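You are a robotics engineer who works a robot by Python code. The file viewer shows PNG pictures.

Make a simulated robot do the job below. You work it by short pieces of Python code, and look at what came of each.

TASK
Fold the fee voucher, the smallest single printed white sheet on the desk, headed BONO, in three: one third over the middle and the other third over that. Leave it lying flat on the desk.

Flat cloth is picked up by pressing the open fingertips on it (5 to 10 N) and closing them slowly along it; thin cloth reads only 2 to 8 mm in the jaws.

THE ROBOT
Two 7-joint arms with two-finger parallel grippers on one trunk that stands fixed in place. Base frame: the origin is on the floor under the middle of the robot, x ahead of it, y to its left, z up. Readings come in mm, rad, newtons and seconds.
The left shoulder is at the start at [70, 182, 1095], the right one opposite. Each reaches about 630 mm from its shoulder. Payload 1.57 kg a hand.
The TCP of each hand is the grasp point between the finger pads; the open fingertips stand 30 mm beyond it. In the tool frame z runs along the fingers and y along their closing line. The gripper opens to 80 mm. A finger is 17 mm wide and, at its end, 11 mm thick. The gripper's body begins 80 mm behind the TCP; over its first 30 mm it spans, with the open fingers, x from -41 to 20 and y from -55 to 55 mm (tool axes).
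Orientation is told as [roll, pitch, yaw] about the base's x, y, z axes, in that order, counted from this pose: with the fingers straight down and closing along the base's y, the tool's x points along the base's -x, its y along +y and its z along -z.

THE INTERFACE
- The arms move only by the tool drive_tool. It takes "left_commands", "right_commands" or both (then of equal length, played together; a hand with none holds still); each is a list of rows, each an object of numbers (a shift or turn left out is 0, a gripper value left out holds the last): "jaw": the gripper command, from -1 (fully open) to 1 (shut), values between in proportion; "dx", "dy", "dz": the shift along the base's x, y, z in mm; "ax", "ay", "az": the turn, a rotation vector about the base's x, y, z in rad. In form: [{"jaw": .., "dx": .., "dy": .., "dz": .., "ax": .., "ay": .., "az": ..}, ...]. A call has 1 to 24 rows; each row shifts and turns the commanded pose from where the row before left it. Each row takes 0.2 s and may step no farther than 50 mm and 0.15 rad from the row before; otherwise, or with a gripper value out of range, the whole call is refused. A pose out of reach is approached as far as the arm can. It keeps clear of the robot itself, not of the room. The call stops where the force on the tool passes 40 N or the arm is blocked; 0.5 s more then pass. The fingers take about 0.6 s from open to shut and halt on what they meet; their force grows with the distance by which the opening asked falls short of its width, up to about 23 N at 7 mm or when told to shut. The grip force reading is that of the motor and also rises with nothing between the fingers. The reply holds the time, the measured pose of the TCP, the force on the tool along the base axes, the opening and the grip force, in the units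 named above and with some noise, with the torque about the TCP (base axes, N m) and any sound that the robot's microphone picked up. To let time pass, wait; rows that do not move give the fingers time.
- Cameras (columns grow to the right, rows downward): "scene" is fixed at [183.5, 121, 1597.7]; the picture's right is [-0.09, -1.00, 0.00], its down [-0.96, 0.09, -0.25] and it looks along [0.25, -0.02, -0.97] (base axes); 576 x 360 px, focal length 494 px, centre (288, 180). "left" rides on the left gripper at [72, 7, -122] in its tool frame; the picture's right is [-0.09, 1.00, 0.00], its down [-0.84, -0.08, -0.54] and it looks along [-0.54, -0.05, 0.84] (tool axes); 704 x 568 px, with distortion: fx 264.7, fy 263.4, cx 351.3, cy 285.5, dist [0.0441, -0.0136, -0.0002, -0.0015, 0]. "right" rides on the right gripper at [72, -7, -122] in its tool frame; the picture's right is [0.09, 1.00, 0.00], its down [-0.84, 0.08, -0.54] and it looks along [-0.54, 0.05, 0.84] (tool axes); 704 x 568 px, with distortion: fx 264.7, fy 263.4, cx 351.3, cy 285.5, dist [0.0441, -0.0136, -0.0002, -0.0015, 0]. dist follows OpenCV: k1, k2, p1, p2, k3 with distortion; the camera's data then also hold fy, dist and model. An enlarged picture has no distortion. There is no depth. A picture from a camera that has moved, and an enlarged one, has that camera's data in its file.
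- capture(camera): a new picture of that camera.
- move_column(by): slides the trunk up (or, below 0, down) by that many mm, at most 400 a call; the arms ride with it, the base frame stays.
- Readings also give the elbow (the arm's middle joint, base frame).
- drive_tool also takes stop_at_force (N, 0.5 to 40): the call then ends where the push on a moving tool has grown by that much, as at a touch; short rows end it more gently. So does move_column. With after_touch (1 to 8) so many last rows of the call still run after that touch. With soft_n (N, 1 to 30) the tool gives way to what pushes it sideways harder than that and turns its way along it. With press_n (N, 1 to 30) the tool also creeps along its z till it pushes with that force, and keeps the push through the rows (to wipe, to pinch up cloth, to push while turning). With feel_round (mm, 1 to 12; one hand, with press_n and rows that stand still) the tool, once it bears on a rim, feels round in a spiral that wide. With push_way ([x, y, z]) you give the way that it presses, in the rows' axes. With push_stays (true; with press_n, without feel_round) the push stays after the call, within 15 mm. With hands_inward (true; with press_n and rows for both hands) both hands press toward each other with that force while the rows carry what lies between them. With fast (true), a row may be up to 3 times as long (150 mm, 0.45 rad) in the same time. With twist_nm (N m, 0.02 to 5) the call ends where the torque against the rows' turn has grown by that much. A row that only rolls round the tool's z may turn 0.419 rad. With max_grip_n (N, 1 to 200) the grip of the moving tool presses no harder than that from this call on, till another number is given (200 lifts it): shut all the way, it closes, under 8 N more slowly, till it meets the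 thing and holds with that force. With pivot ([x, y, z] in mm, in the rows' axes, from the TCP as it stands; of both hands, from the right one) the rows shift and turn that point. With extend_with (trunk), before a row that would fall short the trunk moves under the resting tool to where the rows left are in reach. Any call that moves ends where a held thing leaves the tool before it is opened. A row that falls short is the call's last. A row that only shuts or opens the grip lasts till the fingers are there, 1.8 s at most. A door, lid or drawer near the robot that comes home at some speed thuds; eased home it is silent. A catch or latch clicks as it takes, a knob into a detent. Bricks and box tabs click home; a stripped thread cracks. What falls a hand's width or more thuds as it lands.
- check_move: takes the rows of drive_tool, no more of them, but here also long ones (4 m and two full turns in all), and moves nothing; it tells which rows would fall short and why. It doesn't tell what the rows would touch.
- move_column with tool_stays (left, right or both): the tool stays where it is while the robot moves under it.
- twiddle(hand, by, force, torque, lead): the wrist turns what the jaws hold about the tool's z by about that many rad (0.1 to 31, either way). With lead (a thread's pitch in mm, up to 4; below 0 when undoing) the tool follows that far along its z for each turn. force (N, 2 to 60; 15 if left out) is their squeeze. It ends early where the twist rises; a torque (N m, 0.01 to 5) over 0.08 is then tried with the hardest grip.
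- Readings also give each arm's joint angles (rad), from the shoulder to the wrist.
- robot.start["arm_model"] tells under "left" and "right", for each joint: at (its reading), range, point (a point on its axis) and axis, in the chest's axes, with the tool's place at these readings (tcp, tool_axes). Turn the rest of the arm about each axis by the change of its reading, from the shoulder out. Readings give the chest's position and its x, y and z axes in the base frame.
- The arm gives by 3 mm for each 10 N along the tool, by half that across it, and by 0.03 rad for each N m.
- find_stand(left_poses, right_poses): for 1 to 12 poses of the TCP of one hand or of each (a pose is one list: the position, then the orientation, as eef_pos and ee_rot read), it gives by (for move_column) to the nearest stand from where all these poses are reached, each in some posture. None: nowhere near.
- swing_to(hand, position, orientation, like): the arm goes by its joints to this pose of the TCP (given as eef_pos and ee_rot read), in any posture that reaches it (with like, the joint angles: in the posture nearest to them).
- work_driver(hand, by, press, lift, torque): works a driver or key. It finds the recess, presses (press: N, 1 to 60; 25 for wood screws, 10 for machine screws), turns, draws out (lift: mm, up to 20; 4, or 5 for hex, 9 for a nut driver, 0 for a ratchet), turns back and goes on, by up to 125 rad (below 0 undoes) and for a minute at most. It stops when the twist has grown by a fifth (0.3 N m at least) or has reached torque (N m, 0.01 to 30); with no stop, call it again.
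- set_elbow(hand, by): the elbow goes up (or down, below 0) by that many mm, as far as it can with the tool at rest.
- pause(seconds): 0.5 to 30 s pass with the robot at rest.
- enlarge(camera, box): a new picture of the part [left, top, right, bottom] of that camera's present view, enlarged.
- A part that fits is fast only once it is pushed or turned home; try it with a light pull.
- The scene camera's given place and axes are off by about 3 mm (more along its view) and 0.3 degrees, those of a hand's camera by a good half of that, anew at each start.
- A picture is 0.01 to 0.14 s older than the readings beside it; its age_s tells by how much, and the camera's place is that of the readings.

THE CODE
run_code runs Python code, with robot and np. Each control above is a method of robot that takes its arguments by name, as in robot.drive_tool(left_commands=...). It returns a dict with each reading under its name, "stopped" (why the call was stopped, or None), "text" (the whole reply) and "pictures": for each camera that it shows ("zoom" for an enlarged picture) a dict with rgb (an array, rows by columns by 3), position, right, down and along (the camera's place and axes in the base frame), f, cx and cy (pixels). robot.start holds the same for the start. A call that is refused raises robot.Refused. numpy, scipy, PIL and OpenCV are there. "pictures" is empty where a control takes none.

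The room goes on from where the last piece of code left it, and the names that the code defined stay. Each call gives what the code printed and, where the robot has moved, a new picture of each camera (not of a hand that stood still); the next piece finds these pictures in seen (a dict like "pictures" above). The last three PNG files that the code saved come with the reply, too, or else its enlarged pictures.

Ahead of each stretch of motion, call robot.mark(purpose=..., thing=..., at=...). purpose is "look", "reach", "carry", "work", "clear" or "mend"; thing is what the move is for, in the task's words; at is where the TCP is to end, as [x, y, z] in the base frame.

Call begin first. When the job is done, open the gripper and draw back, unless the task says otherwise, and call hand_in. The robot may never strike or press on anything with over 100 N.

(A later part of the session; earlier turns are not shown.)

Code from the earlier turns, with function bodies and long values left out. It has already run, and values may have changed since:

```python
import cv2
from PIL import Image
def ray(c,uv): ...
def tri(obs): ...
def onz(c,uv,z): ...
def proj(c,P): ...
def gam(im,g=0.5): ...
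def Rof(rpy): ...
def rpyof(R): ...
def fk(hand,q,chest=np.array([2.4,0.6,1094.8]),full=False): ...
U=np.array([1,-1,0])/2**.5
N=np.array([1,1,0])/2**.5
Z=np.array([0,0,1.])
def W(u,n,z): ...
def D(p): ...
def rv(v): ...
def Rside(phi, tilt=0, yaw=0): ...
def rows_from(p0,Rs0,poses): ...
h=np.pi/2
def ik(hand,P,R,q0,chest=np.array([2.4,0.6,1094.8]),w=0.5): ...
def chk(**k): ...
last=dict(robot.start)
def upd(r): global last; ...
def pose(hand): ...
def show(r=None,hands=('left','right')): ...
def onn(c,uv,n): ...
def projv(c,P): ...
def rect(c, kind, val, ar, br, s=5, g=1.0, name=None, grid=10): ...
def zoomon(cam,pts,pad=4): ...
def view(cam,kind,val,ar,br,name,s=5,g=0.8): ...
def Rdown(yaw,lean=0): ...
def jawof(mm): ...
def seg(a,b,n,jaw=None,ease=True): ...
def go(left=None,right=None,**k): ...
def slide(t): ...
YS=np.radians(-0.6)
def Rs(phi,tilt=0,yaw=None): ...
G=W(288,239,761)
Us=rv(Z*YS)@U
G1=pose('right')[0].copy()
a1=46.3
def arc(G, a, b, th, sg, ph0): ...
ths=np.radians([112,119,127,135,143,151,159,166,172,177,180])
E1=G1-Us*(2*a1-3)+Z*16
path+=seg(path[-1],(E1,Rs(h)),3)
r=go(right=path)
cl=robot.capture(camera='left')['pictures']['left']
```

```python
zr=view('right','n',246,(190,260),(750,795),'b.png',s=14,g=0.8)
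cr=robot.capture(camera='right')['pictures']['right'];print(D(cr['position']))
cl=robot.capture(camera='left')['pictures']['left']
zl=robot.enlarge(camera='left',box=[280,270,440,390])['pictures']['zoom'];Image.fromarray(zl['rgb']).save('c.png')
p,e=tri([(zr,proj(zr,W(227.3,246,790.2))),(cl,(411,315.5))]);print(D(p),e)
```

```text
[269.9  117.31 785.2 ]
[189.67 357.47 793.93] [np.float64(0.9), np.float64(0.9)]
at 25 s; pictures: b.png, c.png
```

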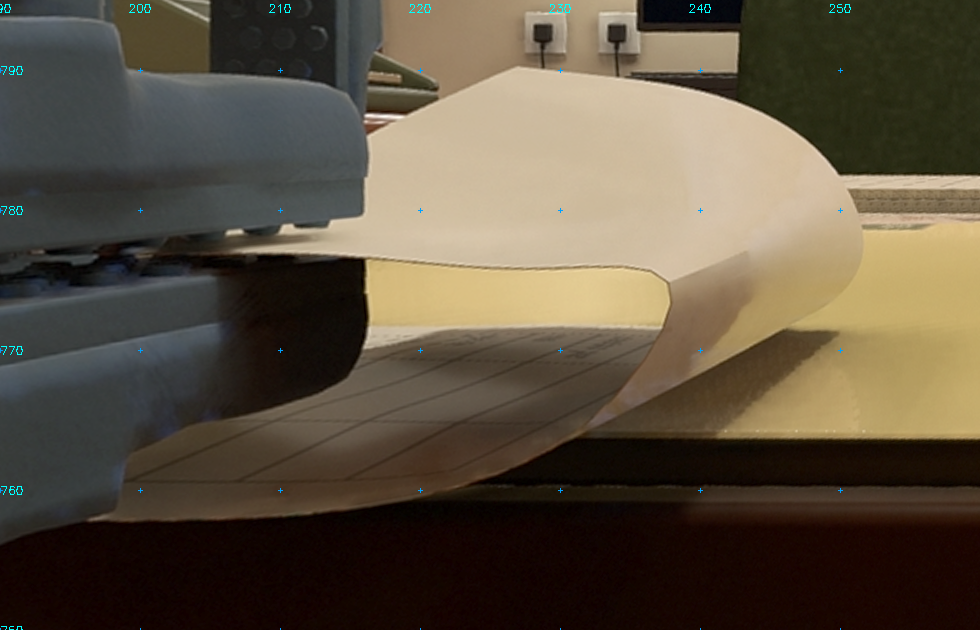

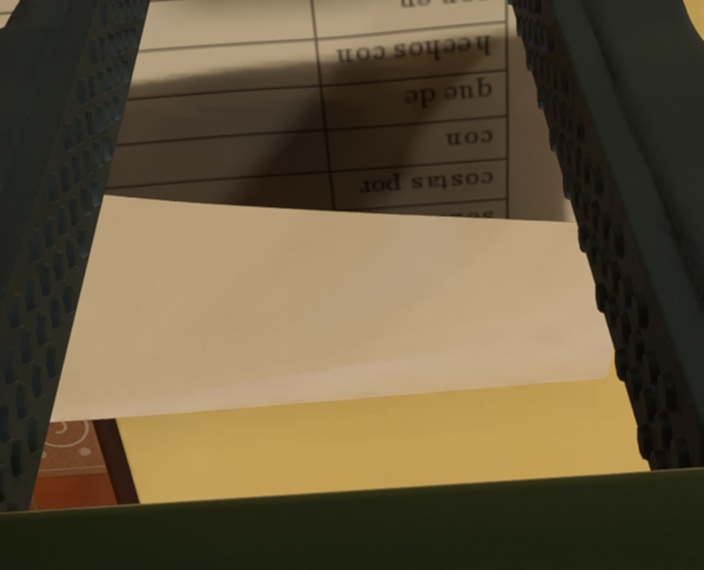

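```python
def avgzoom(cam,box,n=6):
    zz=[robot.enlarge(camera=cam,box=box)['pictures']['zoom'] for _ in range(n)]
    z=dict(zz[0]);z['rgb']=np.mean([q['rgb'].astype(np.float32) for q in zz],0);return z
za=avgzoom('right',[310,160,427,254])
g=za['rgb'].mean(2)
hp=cv2.GaussianBlur(g,(0,0),1.5)-cv2.GaussianBlur(g,(0,0),7)
Image.fromarray(np.rot90(np.clip(128+hp*50,0,255).astype(np.uint8),-1)).resize((1140,1408)).crop((0,250,1140,1100)).save('a.png')
Image.fromarray(np.rot90(za['rgb'].astype(np.uint8),-1)).resize((1140,1408),Image.BICUBIC).crop((0,250,1140,1100)).save('b.png')
```

```text
at 25 s; pictures: a.png, b.png
```

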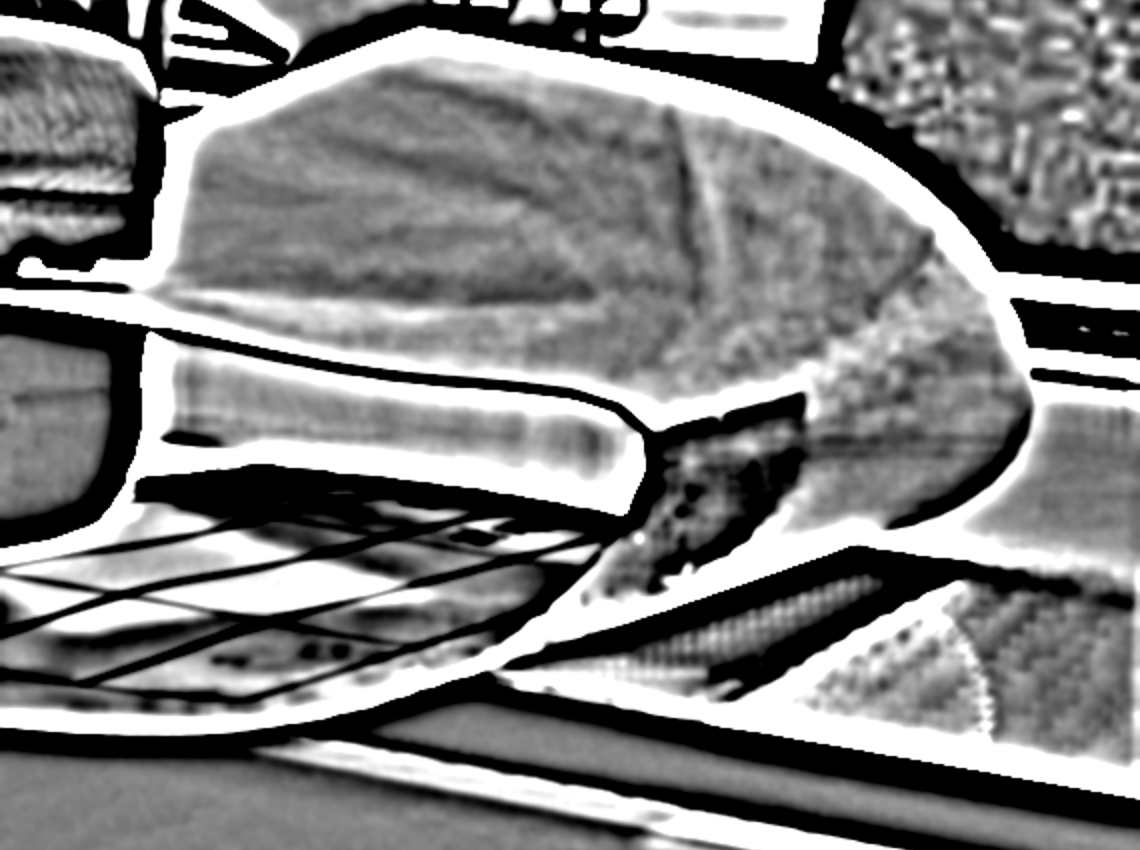

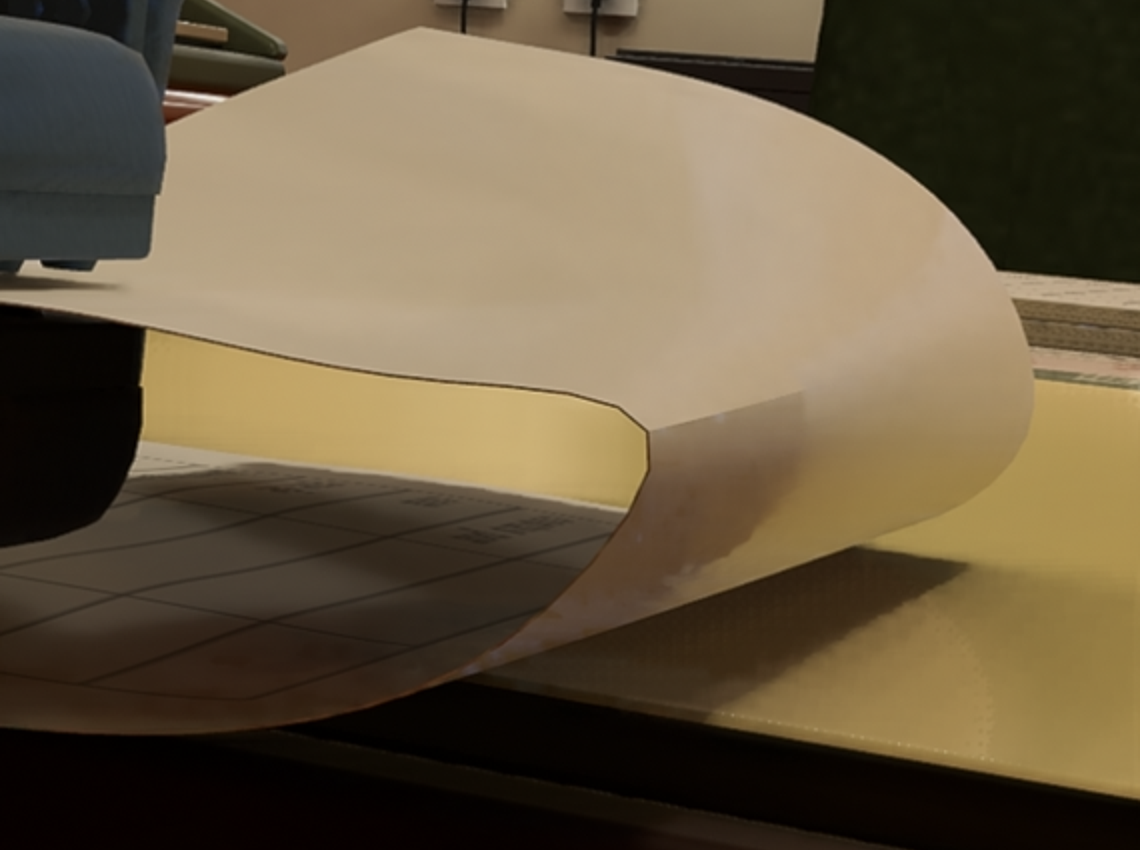

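```python
za8=dict(za);za8['rgb']=za['rgb'].astype(np.uint8)
_=rect(za8,'n',246,(212,244),(756,780),36,0.6,'a.png',grid=2)
# top edge height as function of u
s=40
a=np.arange(200,238,1/s);b=np.arange(779,773,-1/s);A,B=np.meshgrid(a,b)
mx,my=projv(za,A[...,None]*U+B[...,None]*Z+246*N)
im=cv2.remap(za['rgb'].mean(2).astype(np.float32),(mx-.5).astype(np.float32),(my-.5).astype(np.float32),cv2.INTER_CUBIC)
im=cv2.GaussianBlur(im,(0,0),sigmaX=6,sigmaY=2)
zz_=b[np.argmin(im,0)]
print([(round(float(x),1),round(float(y),2)) for x,y in zip(a[640::20],zz_[640::20])])
```

```text
[(216.0, 773.05), (216.5, 776.6), (217.0, 776.55), (217.5, 776.5), (218.0, 776.45), (218.5, 776.43), (219.0, 776.38), (219.5, 776.33), (220.0, 776.28), (220.5, 776.23), (221.0, 776.2), (221.5, 776.15), (222.0, 776.1), (222.5, 776.08), (223.0, 776.03), (223.5, 776.0), (224.0, 775.98), (224.5, 775.93), (225.0, 775.9), (225.5, 775.9), (226.0, 775.88), (226.5, 775.88), (227.0, 775.85), (227.5, 775.85), (228.0, 775.85), (228.5, 775.88), (229.0, 775.88), (229.5, 775.88), (230.0, 775.9), (230.5, 775.93), (231.0, 775.95), (231.5, 775.98), (232.0, 775.98), (232.5, 776.0), (233.0, 776.0), (233.5, 776.0), (234.0, 776.0), (234.5, 775.98), (235.0, 775.93), (235.5, 775.85), (236.0, 775.78), (236.5, 775.68), (237.0, 775.33), (237.5, 775.0)]
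at 25 s; pictures: a.png
```

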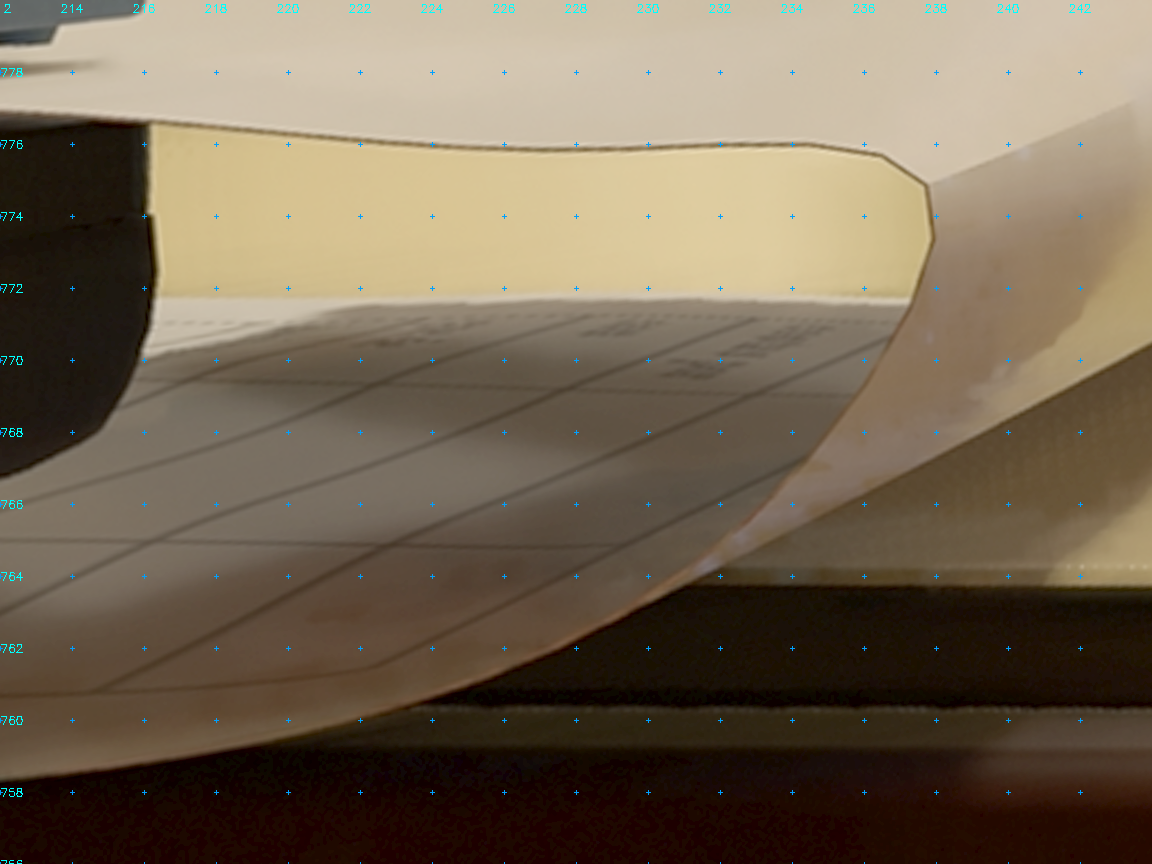

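```python
def rel(v,**k):
    v=np.array(v,float);return dict(dx=float(v[0]),dy=float(v[1]),dz=float(v[2]),**k)
def drv(**k):
    r=upd(robot.drive_tool(**k));show(r);return r
r=drv(left_commands=[rel(N*1.5-Z*0.3),rel(N*2.5)],right_commands=[rel(N*1.5+U*0.5),rel(N*2.5+U*1)])
if last['left_wrist_force'][2]>3:
    w=np.array([3,5,6,5,3])/22
    r=drv(left_commands=[rel(N*22*x) for x in w],right_commands=[rel((N*22+U*6.7-Z*1.0)*x) for x in w])
zr=view('right','n',272,(180,280),(745,805),'b.png',s=9,g=0.8)
zs=view('scene','z',760,(110,290),(240,410),'a.png',s=4)
```

```text
stopped: None t 26.0
left tcp [160.02 329.3  791.1 ] tip [160.02 329.3  761.1 ] rot [0.0, 0.0, -0.793] F [ 0.07 -1.63  6.6 ] M [-0.05 -0.04  0.04] open 49.9 0.1 q [ 1.29  0.64 -1.63  1.79  1.3  -1.4   0.39]
right tcp [200.25 243.95 778.6 ] tip [200.71 273.95 778.64] rot [-1.572, 0.005, 2.341] F [ 0.14 -0.71 -0.1 ] M [0.01 0.04 0.01] open 1.6 23.3 q [-0.22  0.33 -0.78  1.51  0.13  0.44 -1.62]
stopped: None t 27.9
left tcp [160.37 351.43 791.2 ] tip [160.31 351.43 761.2 ] rot [0.0, 0.002, -0.793] F [ 0.14 -1.84  5.7 ] M [-0.04 -0.02  0.06] open 49.9 0.0 q [ 1.29  0.66 -1.62  1.71  1.32 -1.39  0.28]
right tcp [207.68 266.93 776.3 ] tip [208.13 296.93 776.34] rot [-1.572, 0.005, 2.341] F [ 0.21 -0.21 -0.4 ] M [ 0.03  0.01 -0.02] open 1.6 23.2 q [-0.13  0.27 -0.79  1.42  0.12  0.43 -1.59]
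at 28 s; pictures: scene, right, left, b.png, a.png
```

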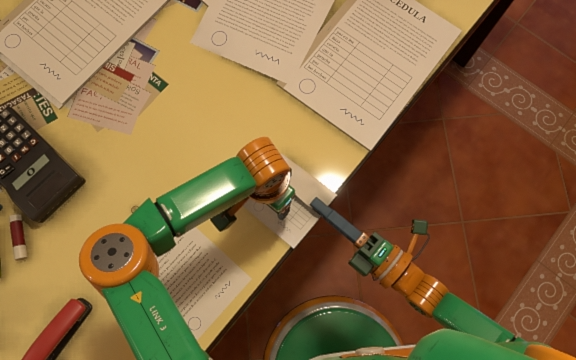

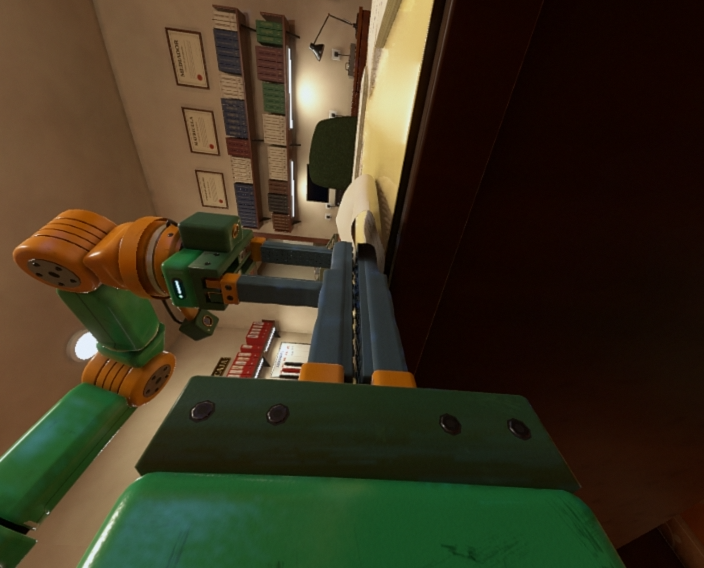

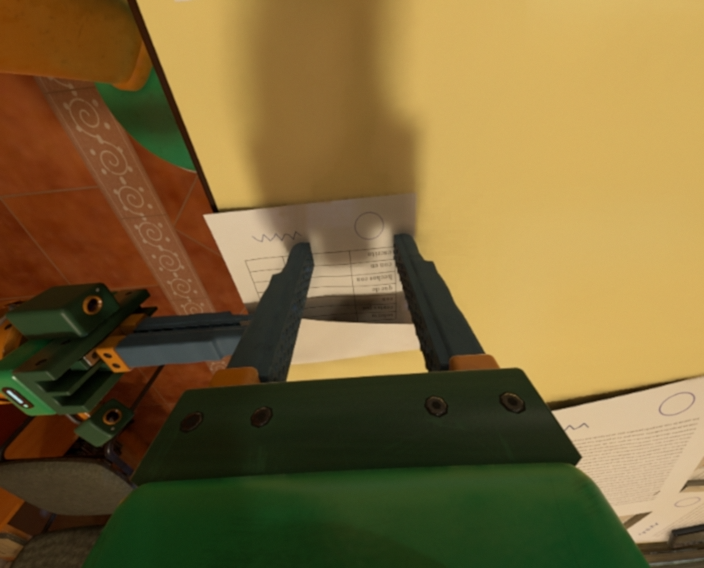

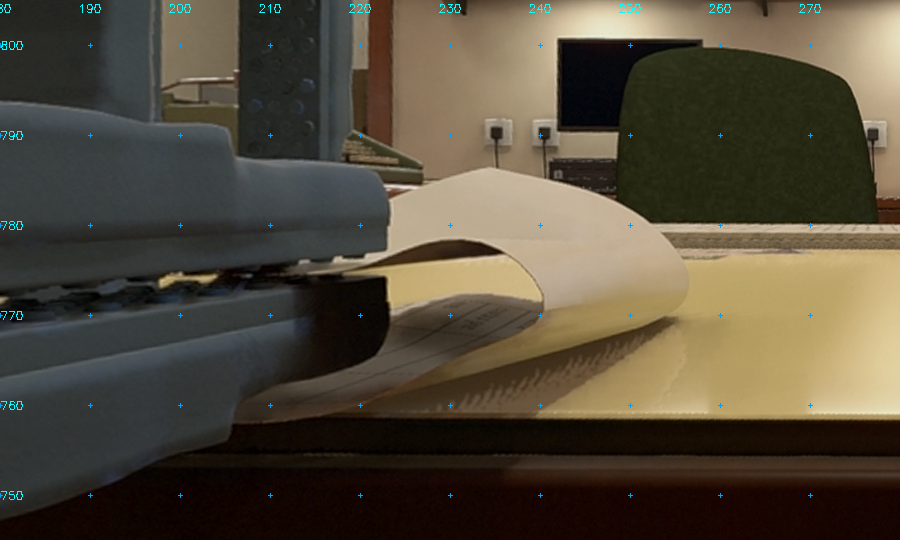

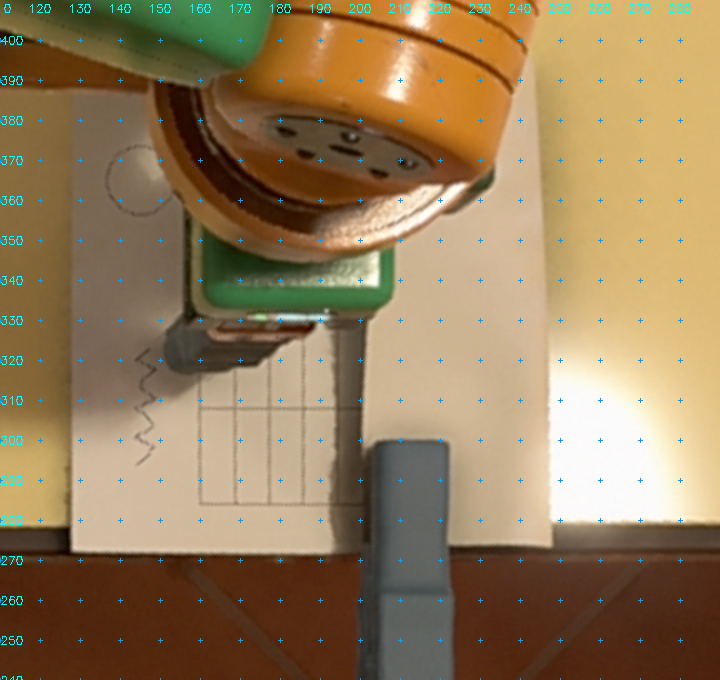

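```python
r=drv(right_commands=[rel(-N*1.0-Z*0.7),rel(-N*0.9-Z*0.8)]+[rel(-Z*0.8)]*8,stop_at_force=3.5)
zr=view('right','n',271.5,(180,280),(745,805),'b.png',s=9,g=0.8)
zs=view('scene','z',760,(110,290),(240,410),'a.png',s=4)
```

```text
stopped: stopped in row 6 (right hand): the force on the tool changed by as much as was asked; the commanded pose now lies on the row's line, as far along as the tool got t 29.6
left tcp [160.37 353.41 791.8 ] tip [160.31 353.41 761.8 ] rot [0.0, 0.002, -0.793] F [-0.21 -0.49  0.9 ] M [0.01 0.01 0.  ] open 50.1 0.1 q [ 1.3   0.66 -1.62  1.71  1.32 -1.39  0.28]
right tcp [208.38 264.95 775.5 ] tip [208.84 294.95 775.54] rot [-1.572, 0.003, 2.341] F [-0.14  0.57  1.3 ] M [ 0.01  0.06 -0.04] open 1.6 22.9 q [-0.13  0.27 -0.79  1.42  0.12  0.44 -1.59]
at 30 s; pictures: scene, b.png, a.png
```

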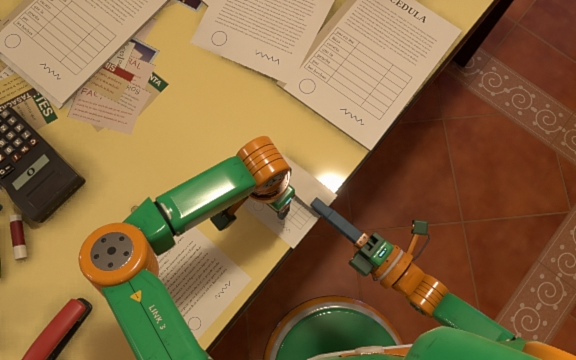

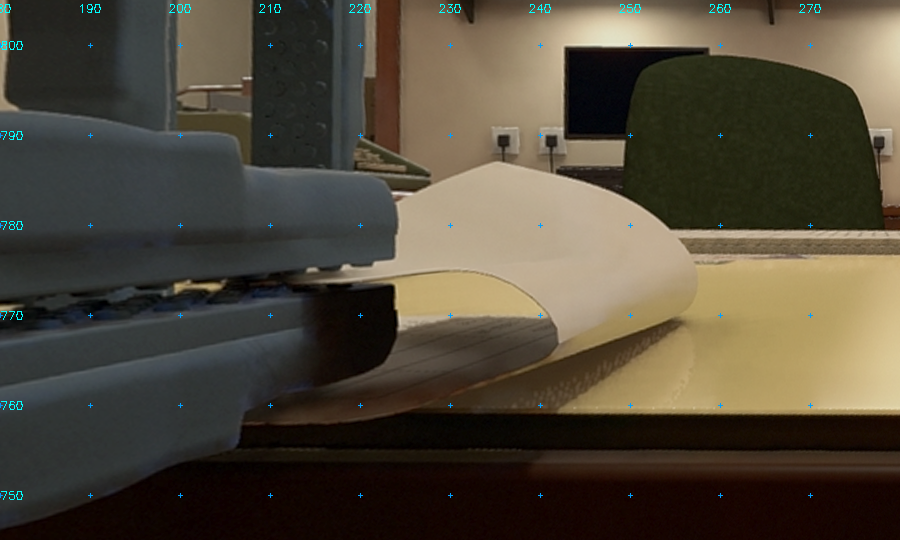

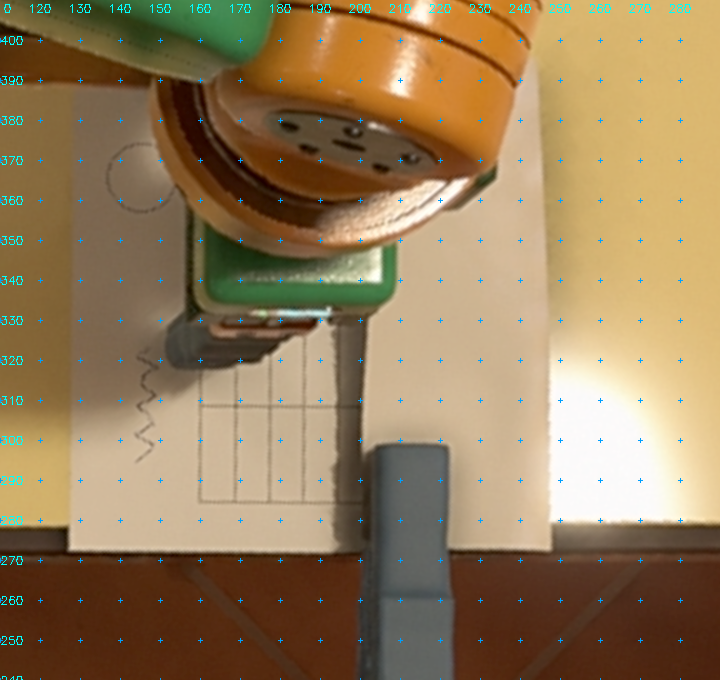

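```python
r=drv(right_commands=[rel(-Z*1.0),rel(-Z*0.8),rel(0*Z),rel(0*Z)])
Rd=Rdown(-np.pi/4+YS)
def Lp(u,n,ztip,jaw=None,R=None): 
    R=Rd if R is None else R
    return (W(u,n,ztip)-30*R[:,2],R,jaw)
robot.mark(purpose='work',thing='fee voucher, crease the first fold',at=W(242,296,791).tolist())
path=[Lp(160.5,353,767),Lp(163,352,782),Lp(174,346,798,jawof(25)),Lp(196,330,803,jawof(0)),Lp(220,312,801),Lp(236,300,793),Lp(241.5,296,783)]
print(chk(left_commands=rows_from(*pose('left'),path+[Lp(241.5,286,762)])))
r=go(left=path);show(None,['right'])
zr=view('right','n',271.5,(180,280),(745,805),'b.png',s=9,g=0.8)
zl=view('left','z',760,(110,290),(240,410),'a.png',s=4)
```

```text
stopped: None t 30.4
left tcp [160.02 353.06 791.8 ] tip [159.96 353.06 761.8 ] rot [0.0, 0.002, -0.793] F [-0.   -0.14 -0.6 ] M [ 0.   -0.01  0.  ] open 50.1 0.1 q [ 1.29  0.66 -1.62  1.71  1.32 -1.39  0.28]
right tcp [208.31 264.88 775.3 ] tip [208.77 294.88 775.49] rot [-1.577, 0.004, 2.341] F [ 0.85 -0.    6.1 ] M [ 0.05  0.01 -0.03] open 1.6 23.0 q [-0.13  0.27 -0.79  1.41  0.12  0.45 -1.59]
every row is in reach
stopped: None t 32.4
left tcp [241.9  294.93 811.2 ] tip [241.84 294.93 781.2 ] rot [0.0, 0.002, -0.793] F [-0.49  0.21 -0.3 ] M [-0.01 -0.01  0.  ] open 0.0 17.5 q [ 1.34  0.25 -1.57  1.42  1.36 -1.49  0.38]
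right tcp [208.24 264.95 775.3 ] tip [208.7  294.95 775.49] rot [-1.577, 0.004, 2.341] F [1.27 0.14 5.6 ] M [ 0.06  0.04 -0.02] open 1.6 23.0 q [-0.13  0.27 -0.79  1.41  0.12  0.45 -1.59]
at 32 s; pictures: scene, left, b.png, a.png
```

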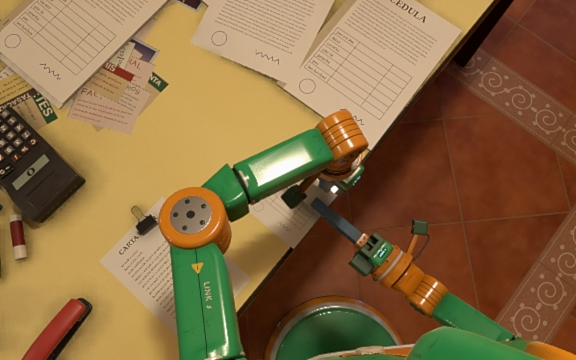

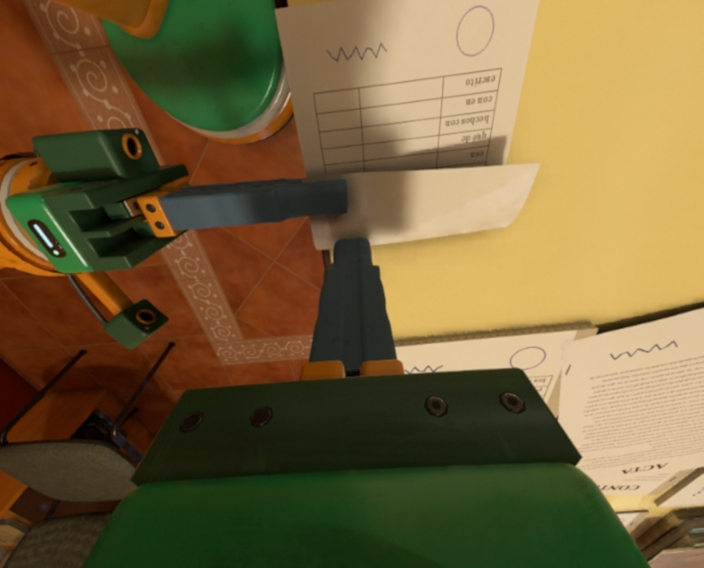

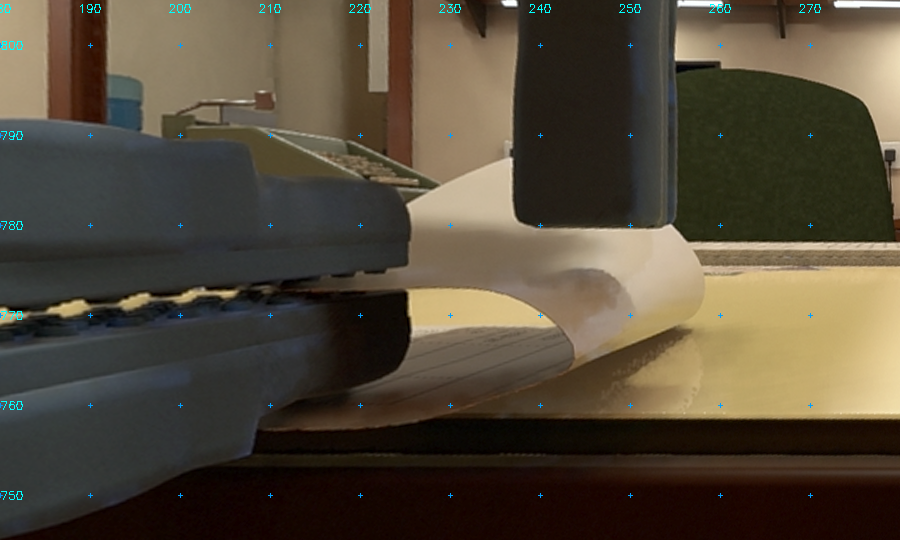

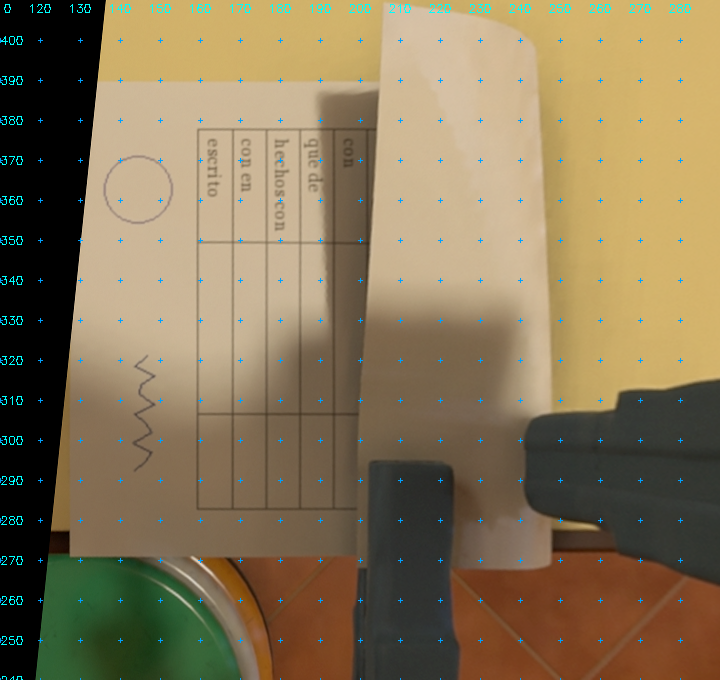

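```python
r=go(left=[Lp(242,293,775),Lp(242,291.5,769),Lp(242,291,765),Lp(242,291,763)])
r=drv(left_commands=[rel(0*Z)]*4,press_n=12,push_stays=True)
zr=view('right','n',271.5,(180,280),(745,805),'b.png',s=9,g=0.8)
zl=view('left','z',760,(110,290),(240,410),'a.png',s=4)
```

```text
stopped: None t 34.3
left tcp [241.05 290.97 794.4 ] tip [240.99 290.91 764.4 ] rot [-0.002, 0.002, -0.793] F [ 0.57 -1.41  0.5 ] M [ 0.01 -0.07  0.01] open 0.0 17.5 q [ 1.29  0.23 -1.59  1.39  1.32 -1.45  0.38]
stopped: None t 35.3
left tcp [241.26 289.77 790.4 ] tip [241.14 289.77 760.4 ] rot [0.0, 0.004, -0.804] F [-1.2  -1.77 11.  ] M [0.01 0.11 0.08] open 0.0 18.3 q [ 1.29  0.23 -1.59  1.38  1.32 -1.44  0.36]
right tcp [208.31 264.88 775.3 ] tip [208.77 294.88 775.49] rot [-1.577, 0.004, 2.341] F [1.63 1.63 5.1 ] M [-0.03  0.07 -0.01] open 1.6 22.8 q [-0.12  0.27 -0.79  1.41  0.12  0.45 -1.59]
at 35 s; pictures: scene, left, b.png, a.png
```

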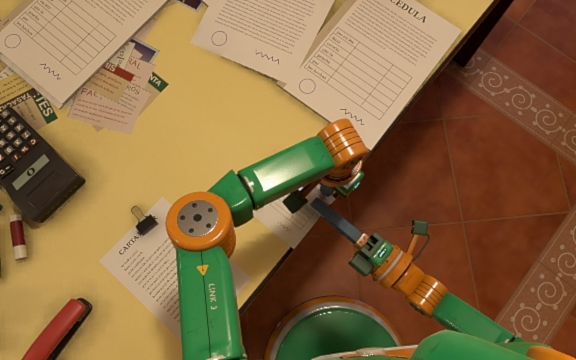

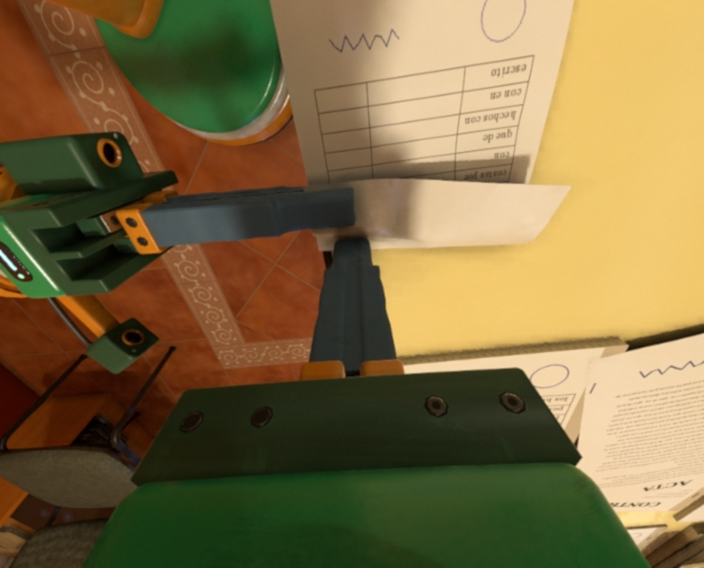

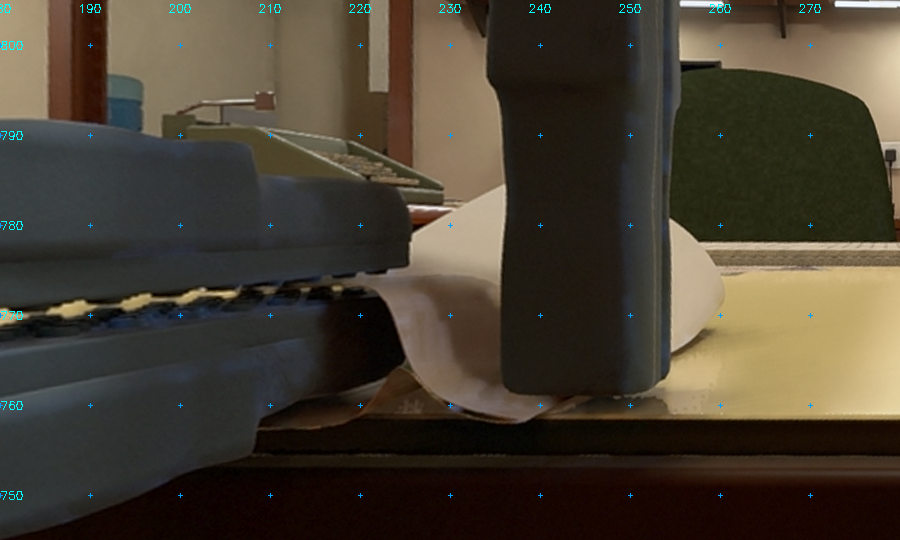

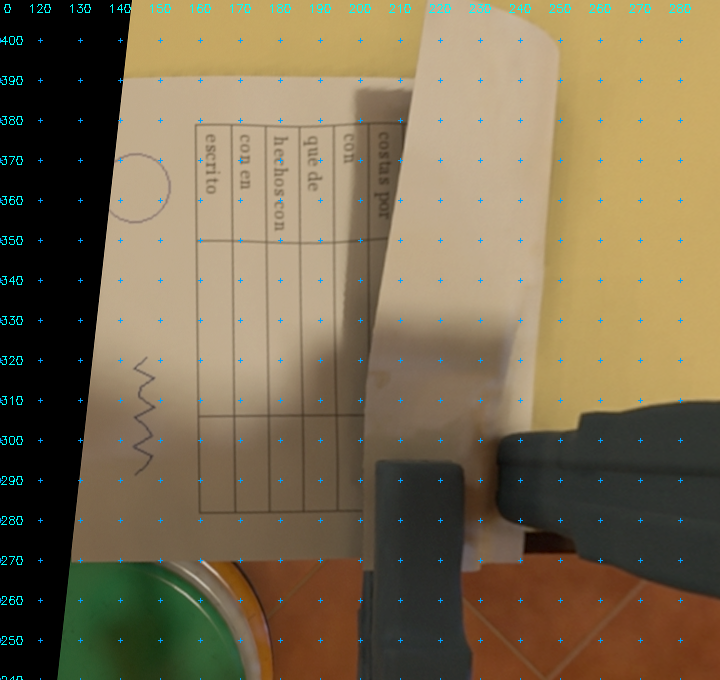

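```python
r=go(left=[Lp(241.5,290,768),Lp(243,293,778),Lp(246,308,787),Lp(247.5,328,788),Lp(248,340,785)]);show(None,['right'])
zr=view('right','n',271.5,(180,280),(745,805),'b.png',s=9,g=0.8)
zl=view('left','z',760,(110,290),(240,410),'a.png',s=4)
```

```text
stopped: None t 37.0
left tcp [247.98 341.32 811.1 ] tip [248.13 341.2  781.1 ] rot [-0.004, -0.005, -0.794] F [ 0.49  0.35 -0.2 ] M [-0.04  0.03 -0.02] open 0.0 17.9 q [ 1.34  0.27 -1.53  1.22  1.37 -1.46  0.16]
right tcp [208.24 264.95 775.3 ] tip [208.7  294.95 775.49] rot [-1.577, 0.004, 2.341] F [0.42 0.42 4.9 ] M [ 0.04  0.04 -0.01] open 1.6 22.8 q [-0.13  0.27 -0.79  1.41  0.12  0.45 -1.59]
at 37 s; pictures: scene, left, b.png, a.png
```

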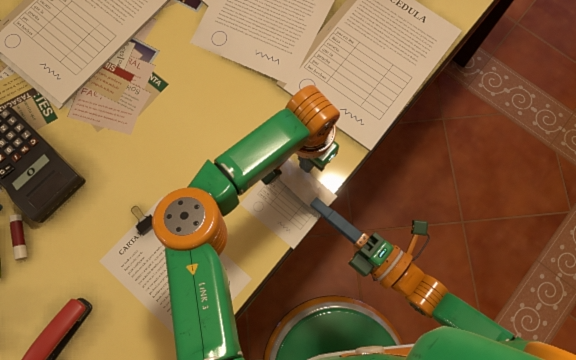

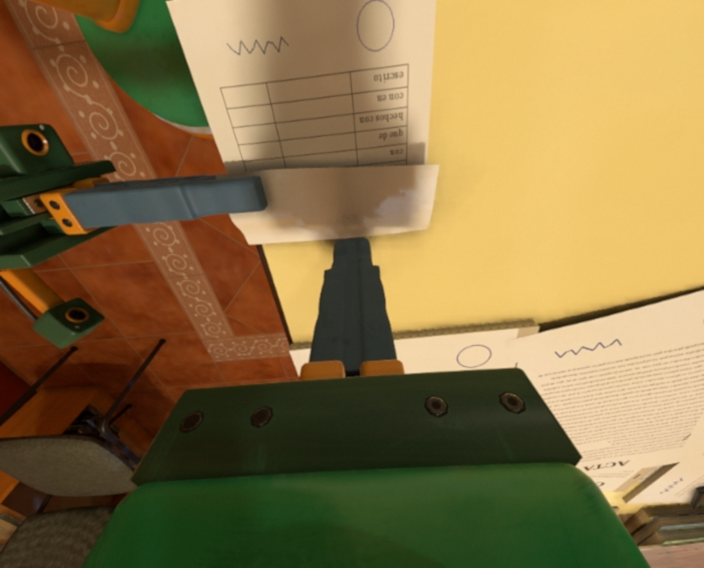

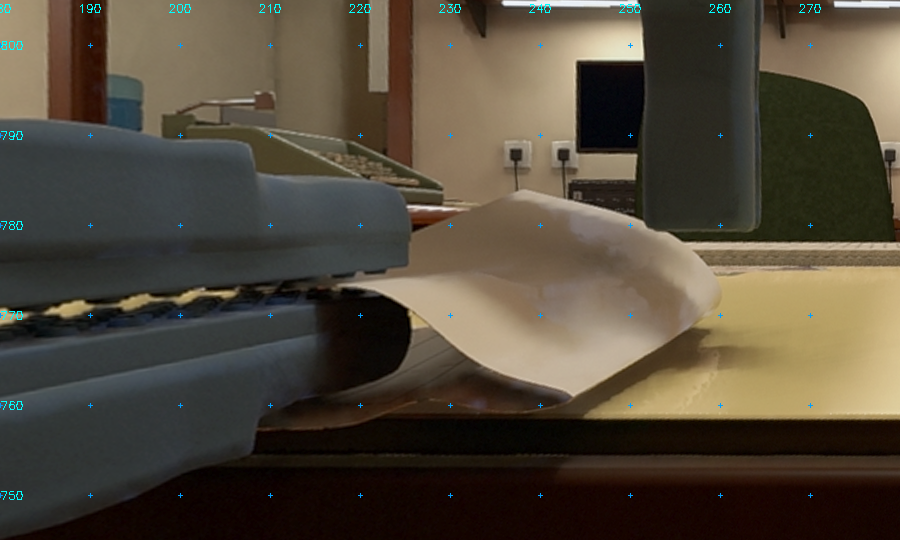

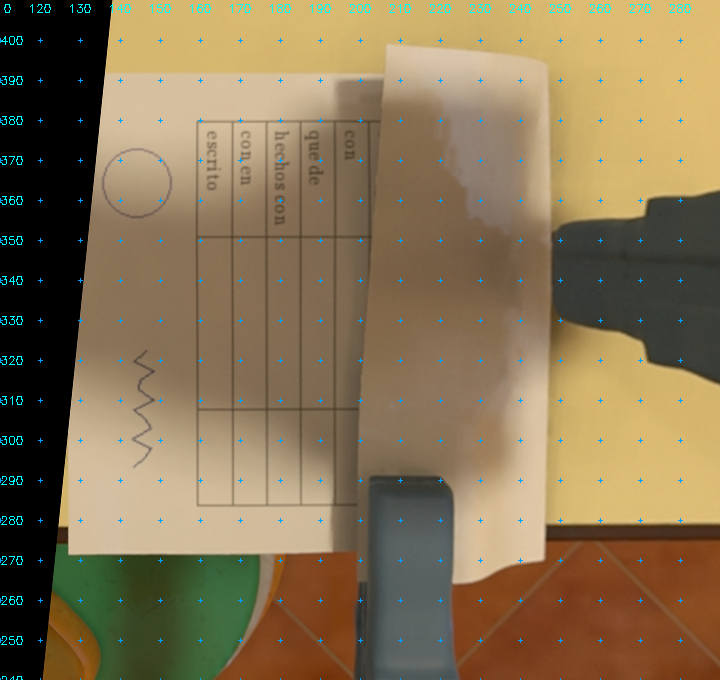

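```python
r=go(left=[Lp(246.5,338,774),Lp(245.5,336.5,767),Lp(245.5,336,763)])
r=drv(left_commands=[rel(0*Z)]*4,press_n=12)
zr=view('right','n',271.5,(180,280),(745,805),'c.png',s=9,g=0.8)
r=go(left=[Lp(245.5,336.5,767),Lp(246,343,774),Lp(246,356,776),Lp(246,362,770),Lp(246,362.5,763)])
r=drv(left_commands=[rel(0*Z)]*4,press_n=12)
zr=view('right','n',271.5,(180,280),(745,805),'b.png',s=9,g=0.8)
zl=view('left','z',760,(110,290),(240,410),'a.png',s=4)
```

```text
stopped: None t 38.0
left tcp [245.44 334.96 792.6 ] tip [245.53 335.08 762.6 ] rot [0.004, -0.003, -0.796] F [ 0.07 -0.07  0.1 ] M [0.04 0.01 0.03] open 0.0 17.8 q [ 1.3   0.26 -1.55  1.22  1.34 -1.43  0.18]
stopped: None t 39.0
left tcp [243.95 336.3  791.7 ] tip [243.89 336.42 761.7 ] rot [0.004, 0.002, -0.794] F [-2.19  0.21 10.7 ] M [ 0.01  0.09 -0.01] open 0.0 18.3 q [ 1.29  0.25 -1.55  1.19  1.33 -1.43  0.17]
right tcp [208.1  264.95 775.4 ] tip [208.56 294.95 775.59] rot [-1.577, 0.004, 2.341] F [2.62 1.06 4.6 ] M [-0.02  0.04 -0.04] open 1.6 23.3 q [-0.12  0.27 -0.79  1.41  0.12  0.45 -1.59]
stopped: None t 40.3
left tcp [247.84 361.54 790.9 ] tip [247.84 361.57 760.9 ] rot [0.001, 0.0, -0.796] F [-0.49 -0.49  6.  ] M [-0.    0.06  0.  ] open 0.0 18.1 q [ 1.3   0.24 -1.53  1.06  1.35 -1.42  0.03]
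stopped: None t 41.4
left tcp [247.84 361.54 790.9 ] tip [247.84 361.57 760.9 ] rot [0.001, 0.0, -0.796] F [-0.21 -1.48 10.3 ] M [-0.06  0.11  0.  ] open 0.0 17.9 q [ 1.3   0.24 -1.53  1.04  1.35 -1.42  0.03]
right tcp [208.03 264.88 775.4 ] tip [208.49 294.88 775.62] rot [-1.578, 0.003, 2.341] F [1.7  1.13 4.9 ] M [ 0.    0.04 -0.01] open 1.6 23.5 q [-0.12  0.27 -0.79  1.41  0.12  0.45 -1.59]
at 41 s; pictures: scene, left, c.png, b.png, a.png
```

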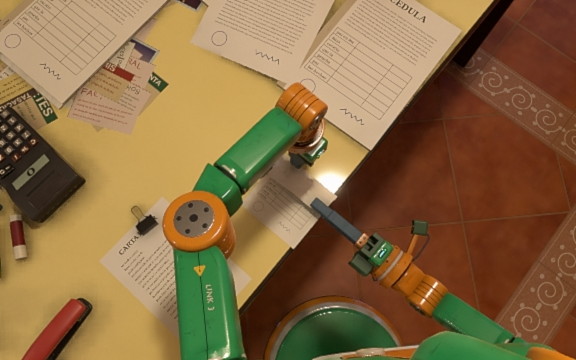

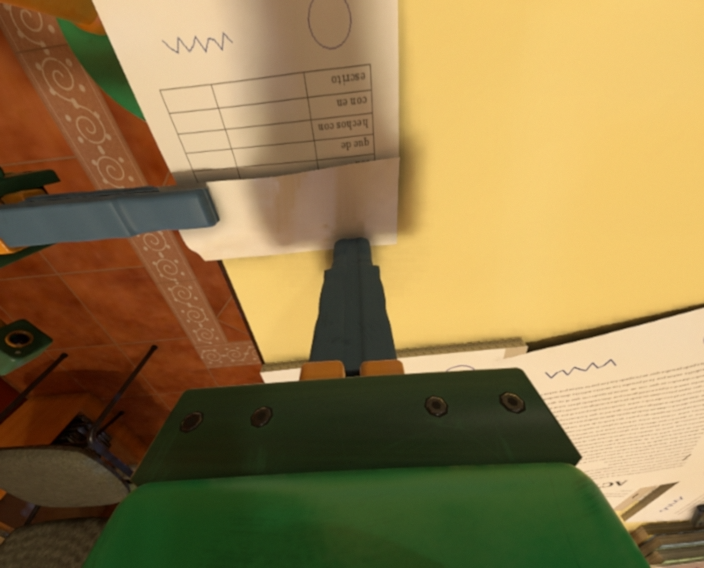

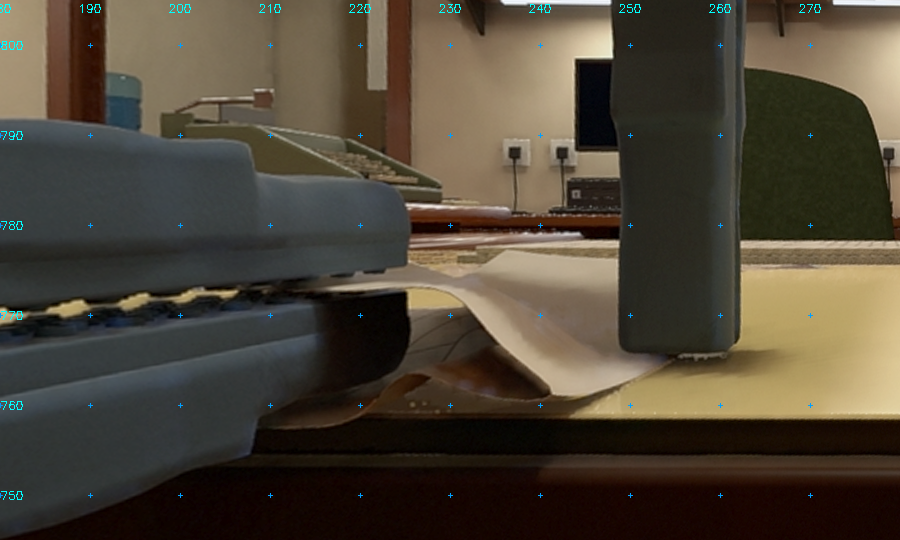

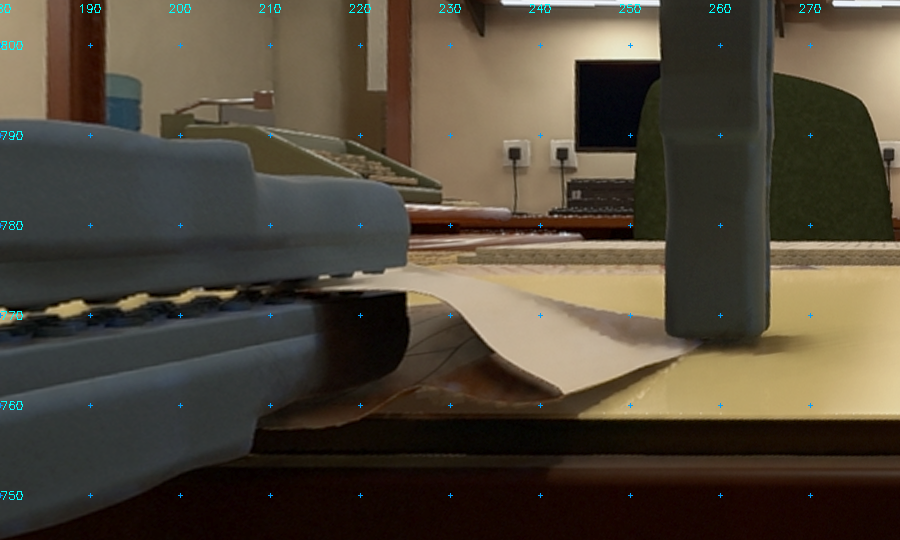

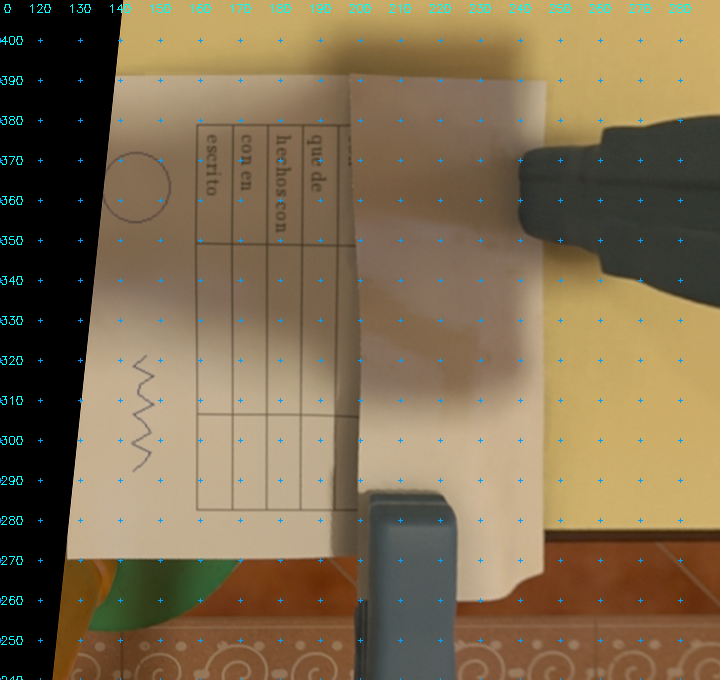

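```python
robot.mark(purpose='clear',thing='fee voucher, top third',at=W(205,228,781).tolist())
r=drv(right_commands=[rel(Z*3),rel(Z*5.5,jaw=jawof(13)),rel(0*Z),rel(-N*4),rel(-N*9),rel(-N*11),rel(-N*9),rel(-N*5-U*2)])
zr=view('right','n',271.5,(170,280),(745,805),'b.png',s=8,g=0.8)
zl=view('left','z',760,(110,290),(240,410),'a.png',s=4)
```

```text
stopped: None t 43.8
left tcp [247.91 361.61 790.8 ] tip [247.91 361.64 760.8 ] rot [0.001, 0.0, -0.796] F [-0.28 -0.99 10.2 ] M [-0.05  0.11 -0.01] open 0.0 18.0 q [ 1.3   0.24 -1.53  1.05  1.35 -1.42  0.03]
right tcp [204.42 226.63 781.1 ] tip [204.82 256.62 780.99] rot [-1.567, 0.008, 2.343] F [ 0.14  0.28 -0.9 ] M [-0.03 -0.01 -0.01] open 12.4 0.1 q [-0.27  0.39 -0.75  1.57  0.12  0.45 -1.6 ]
at 44 s; pictures: scene, right, b.png, a.png
```

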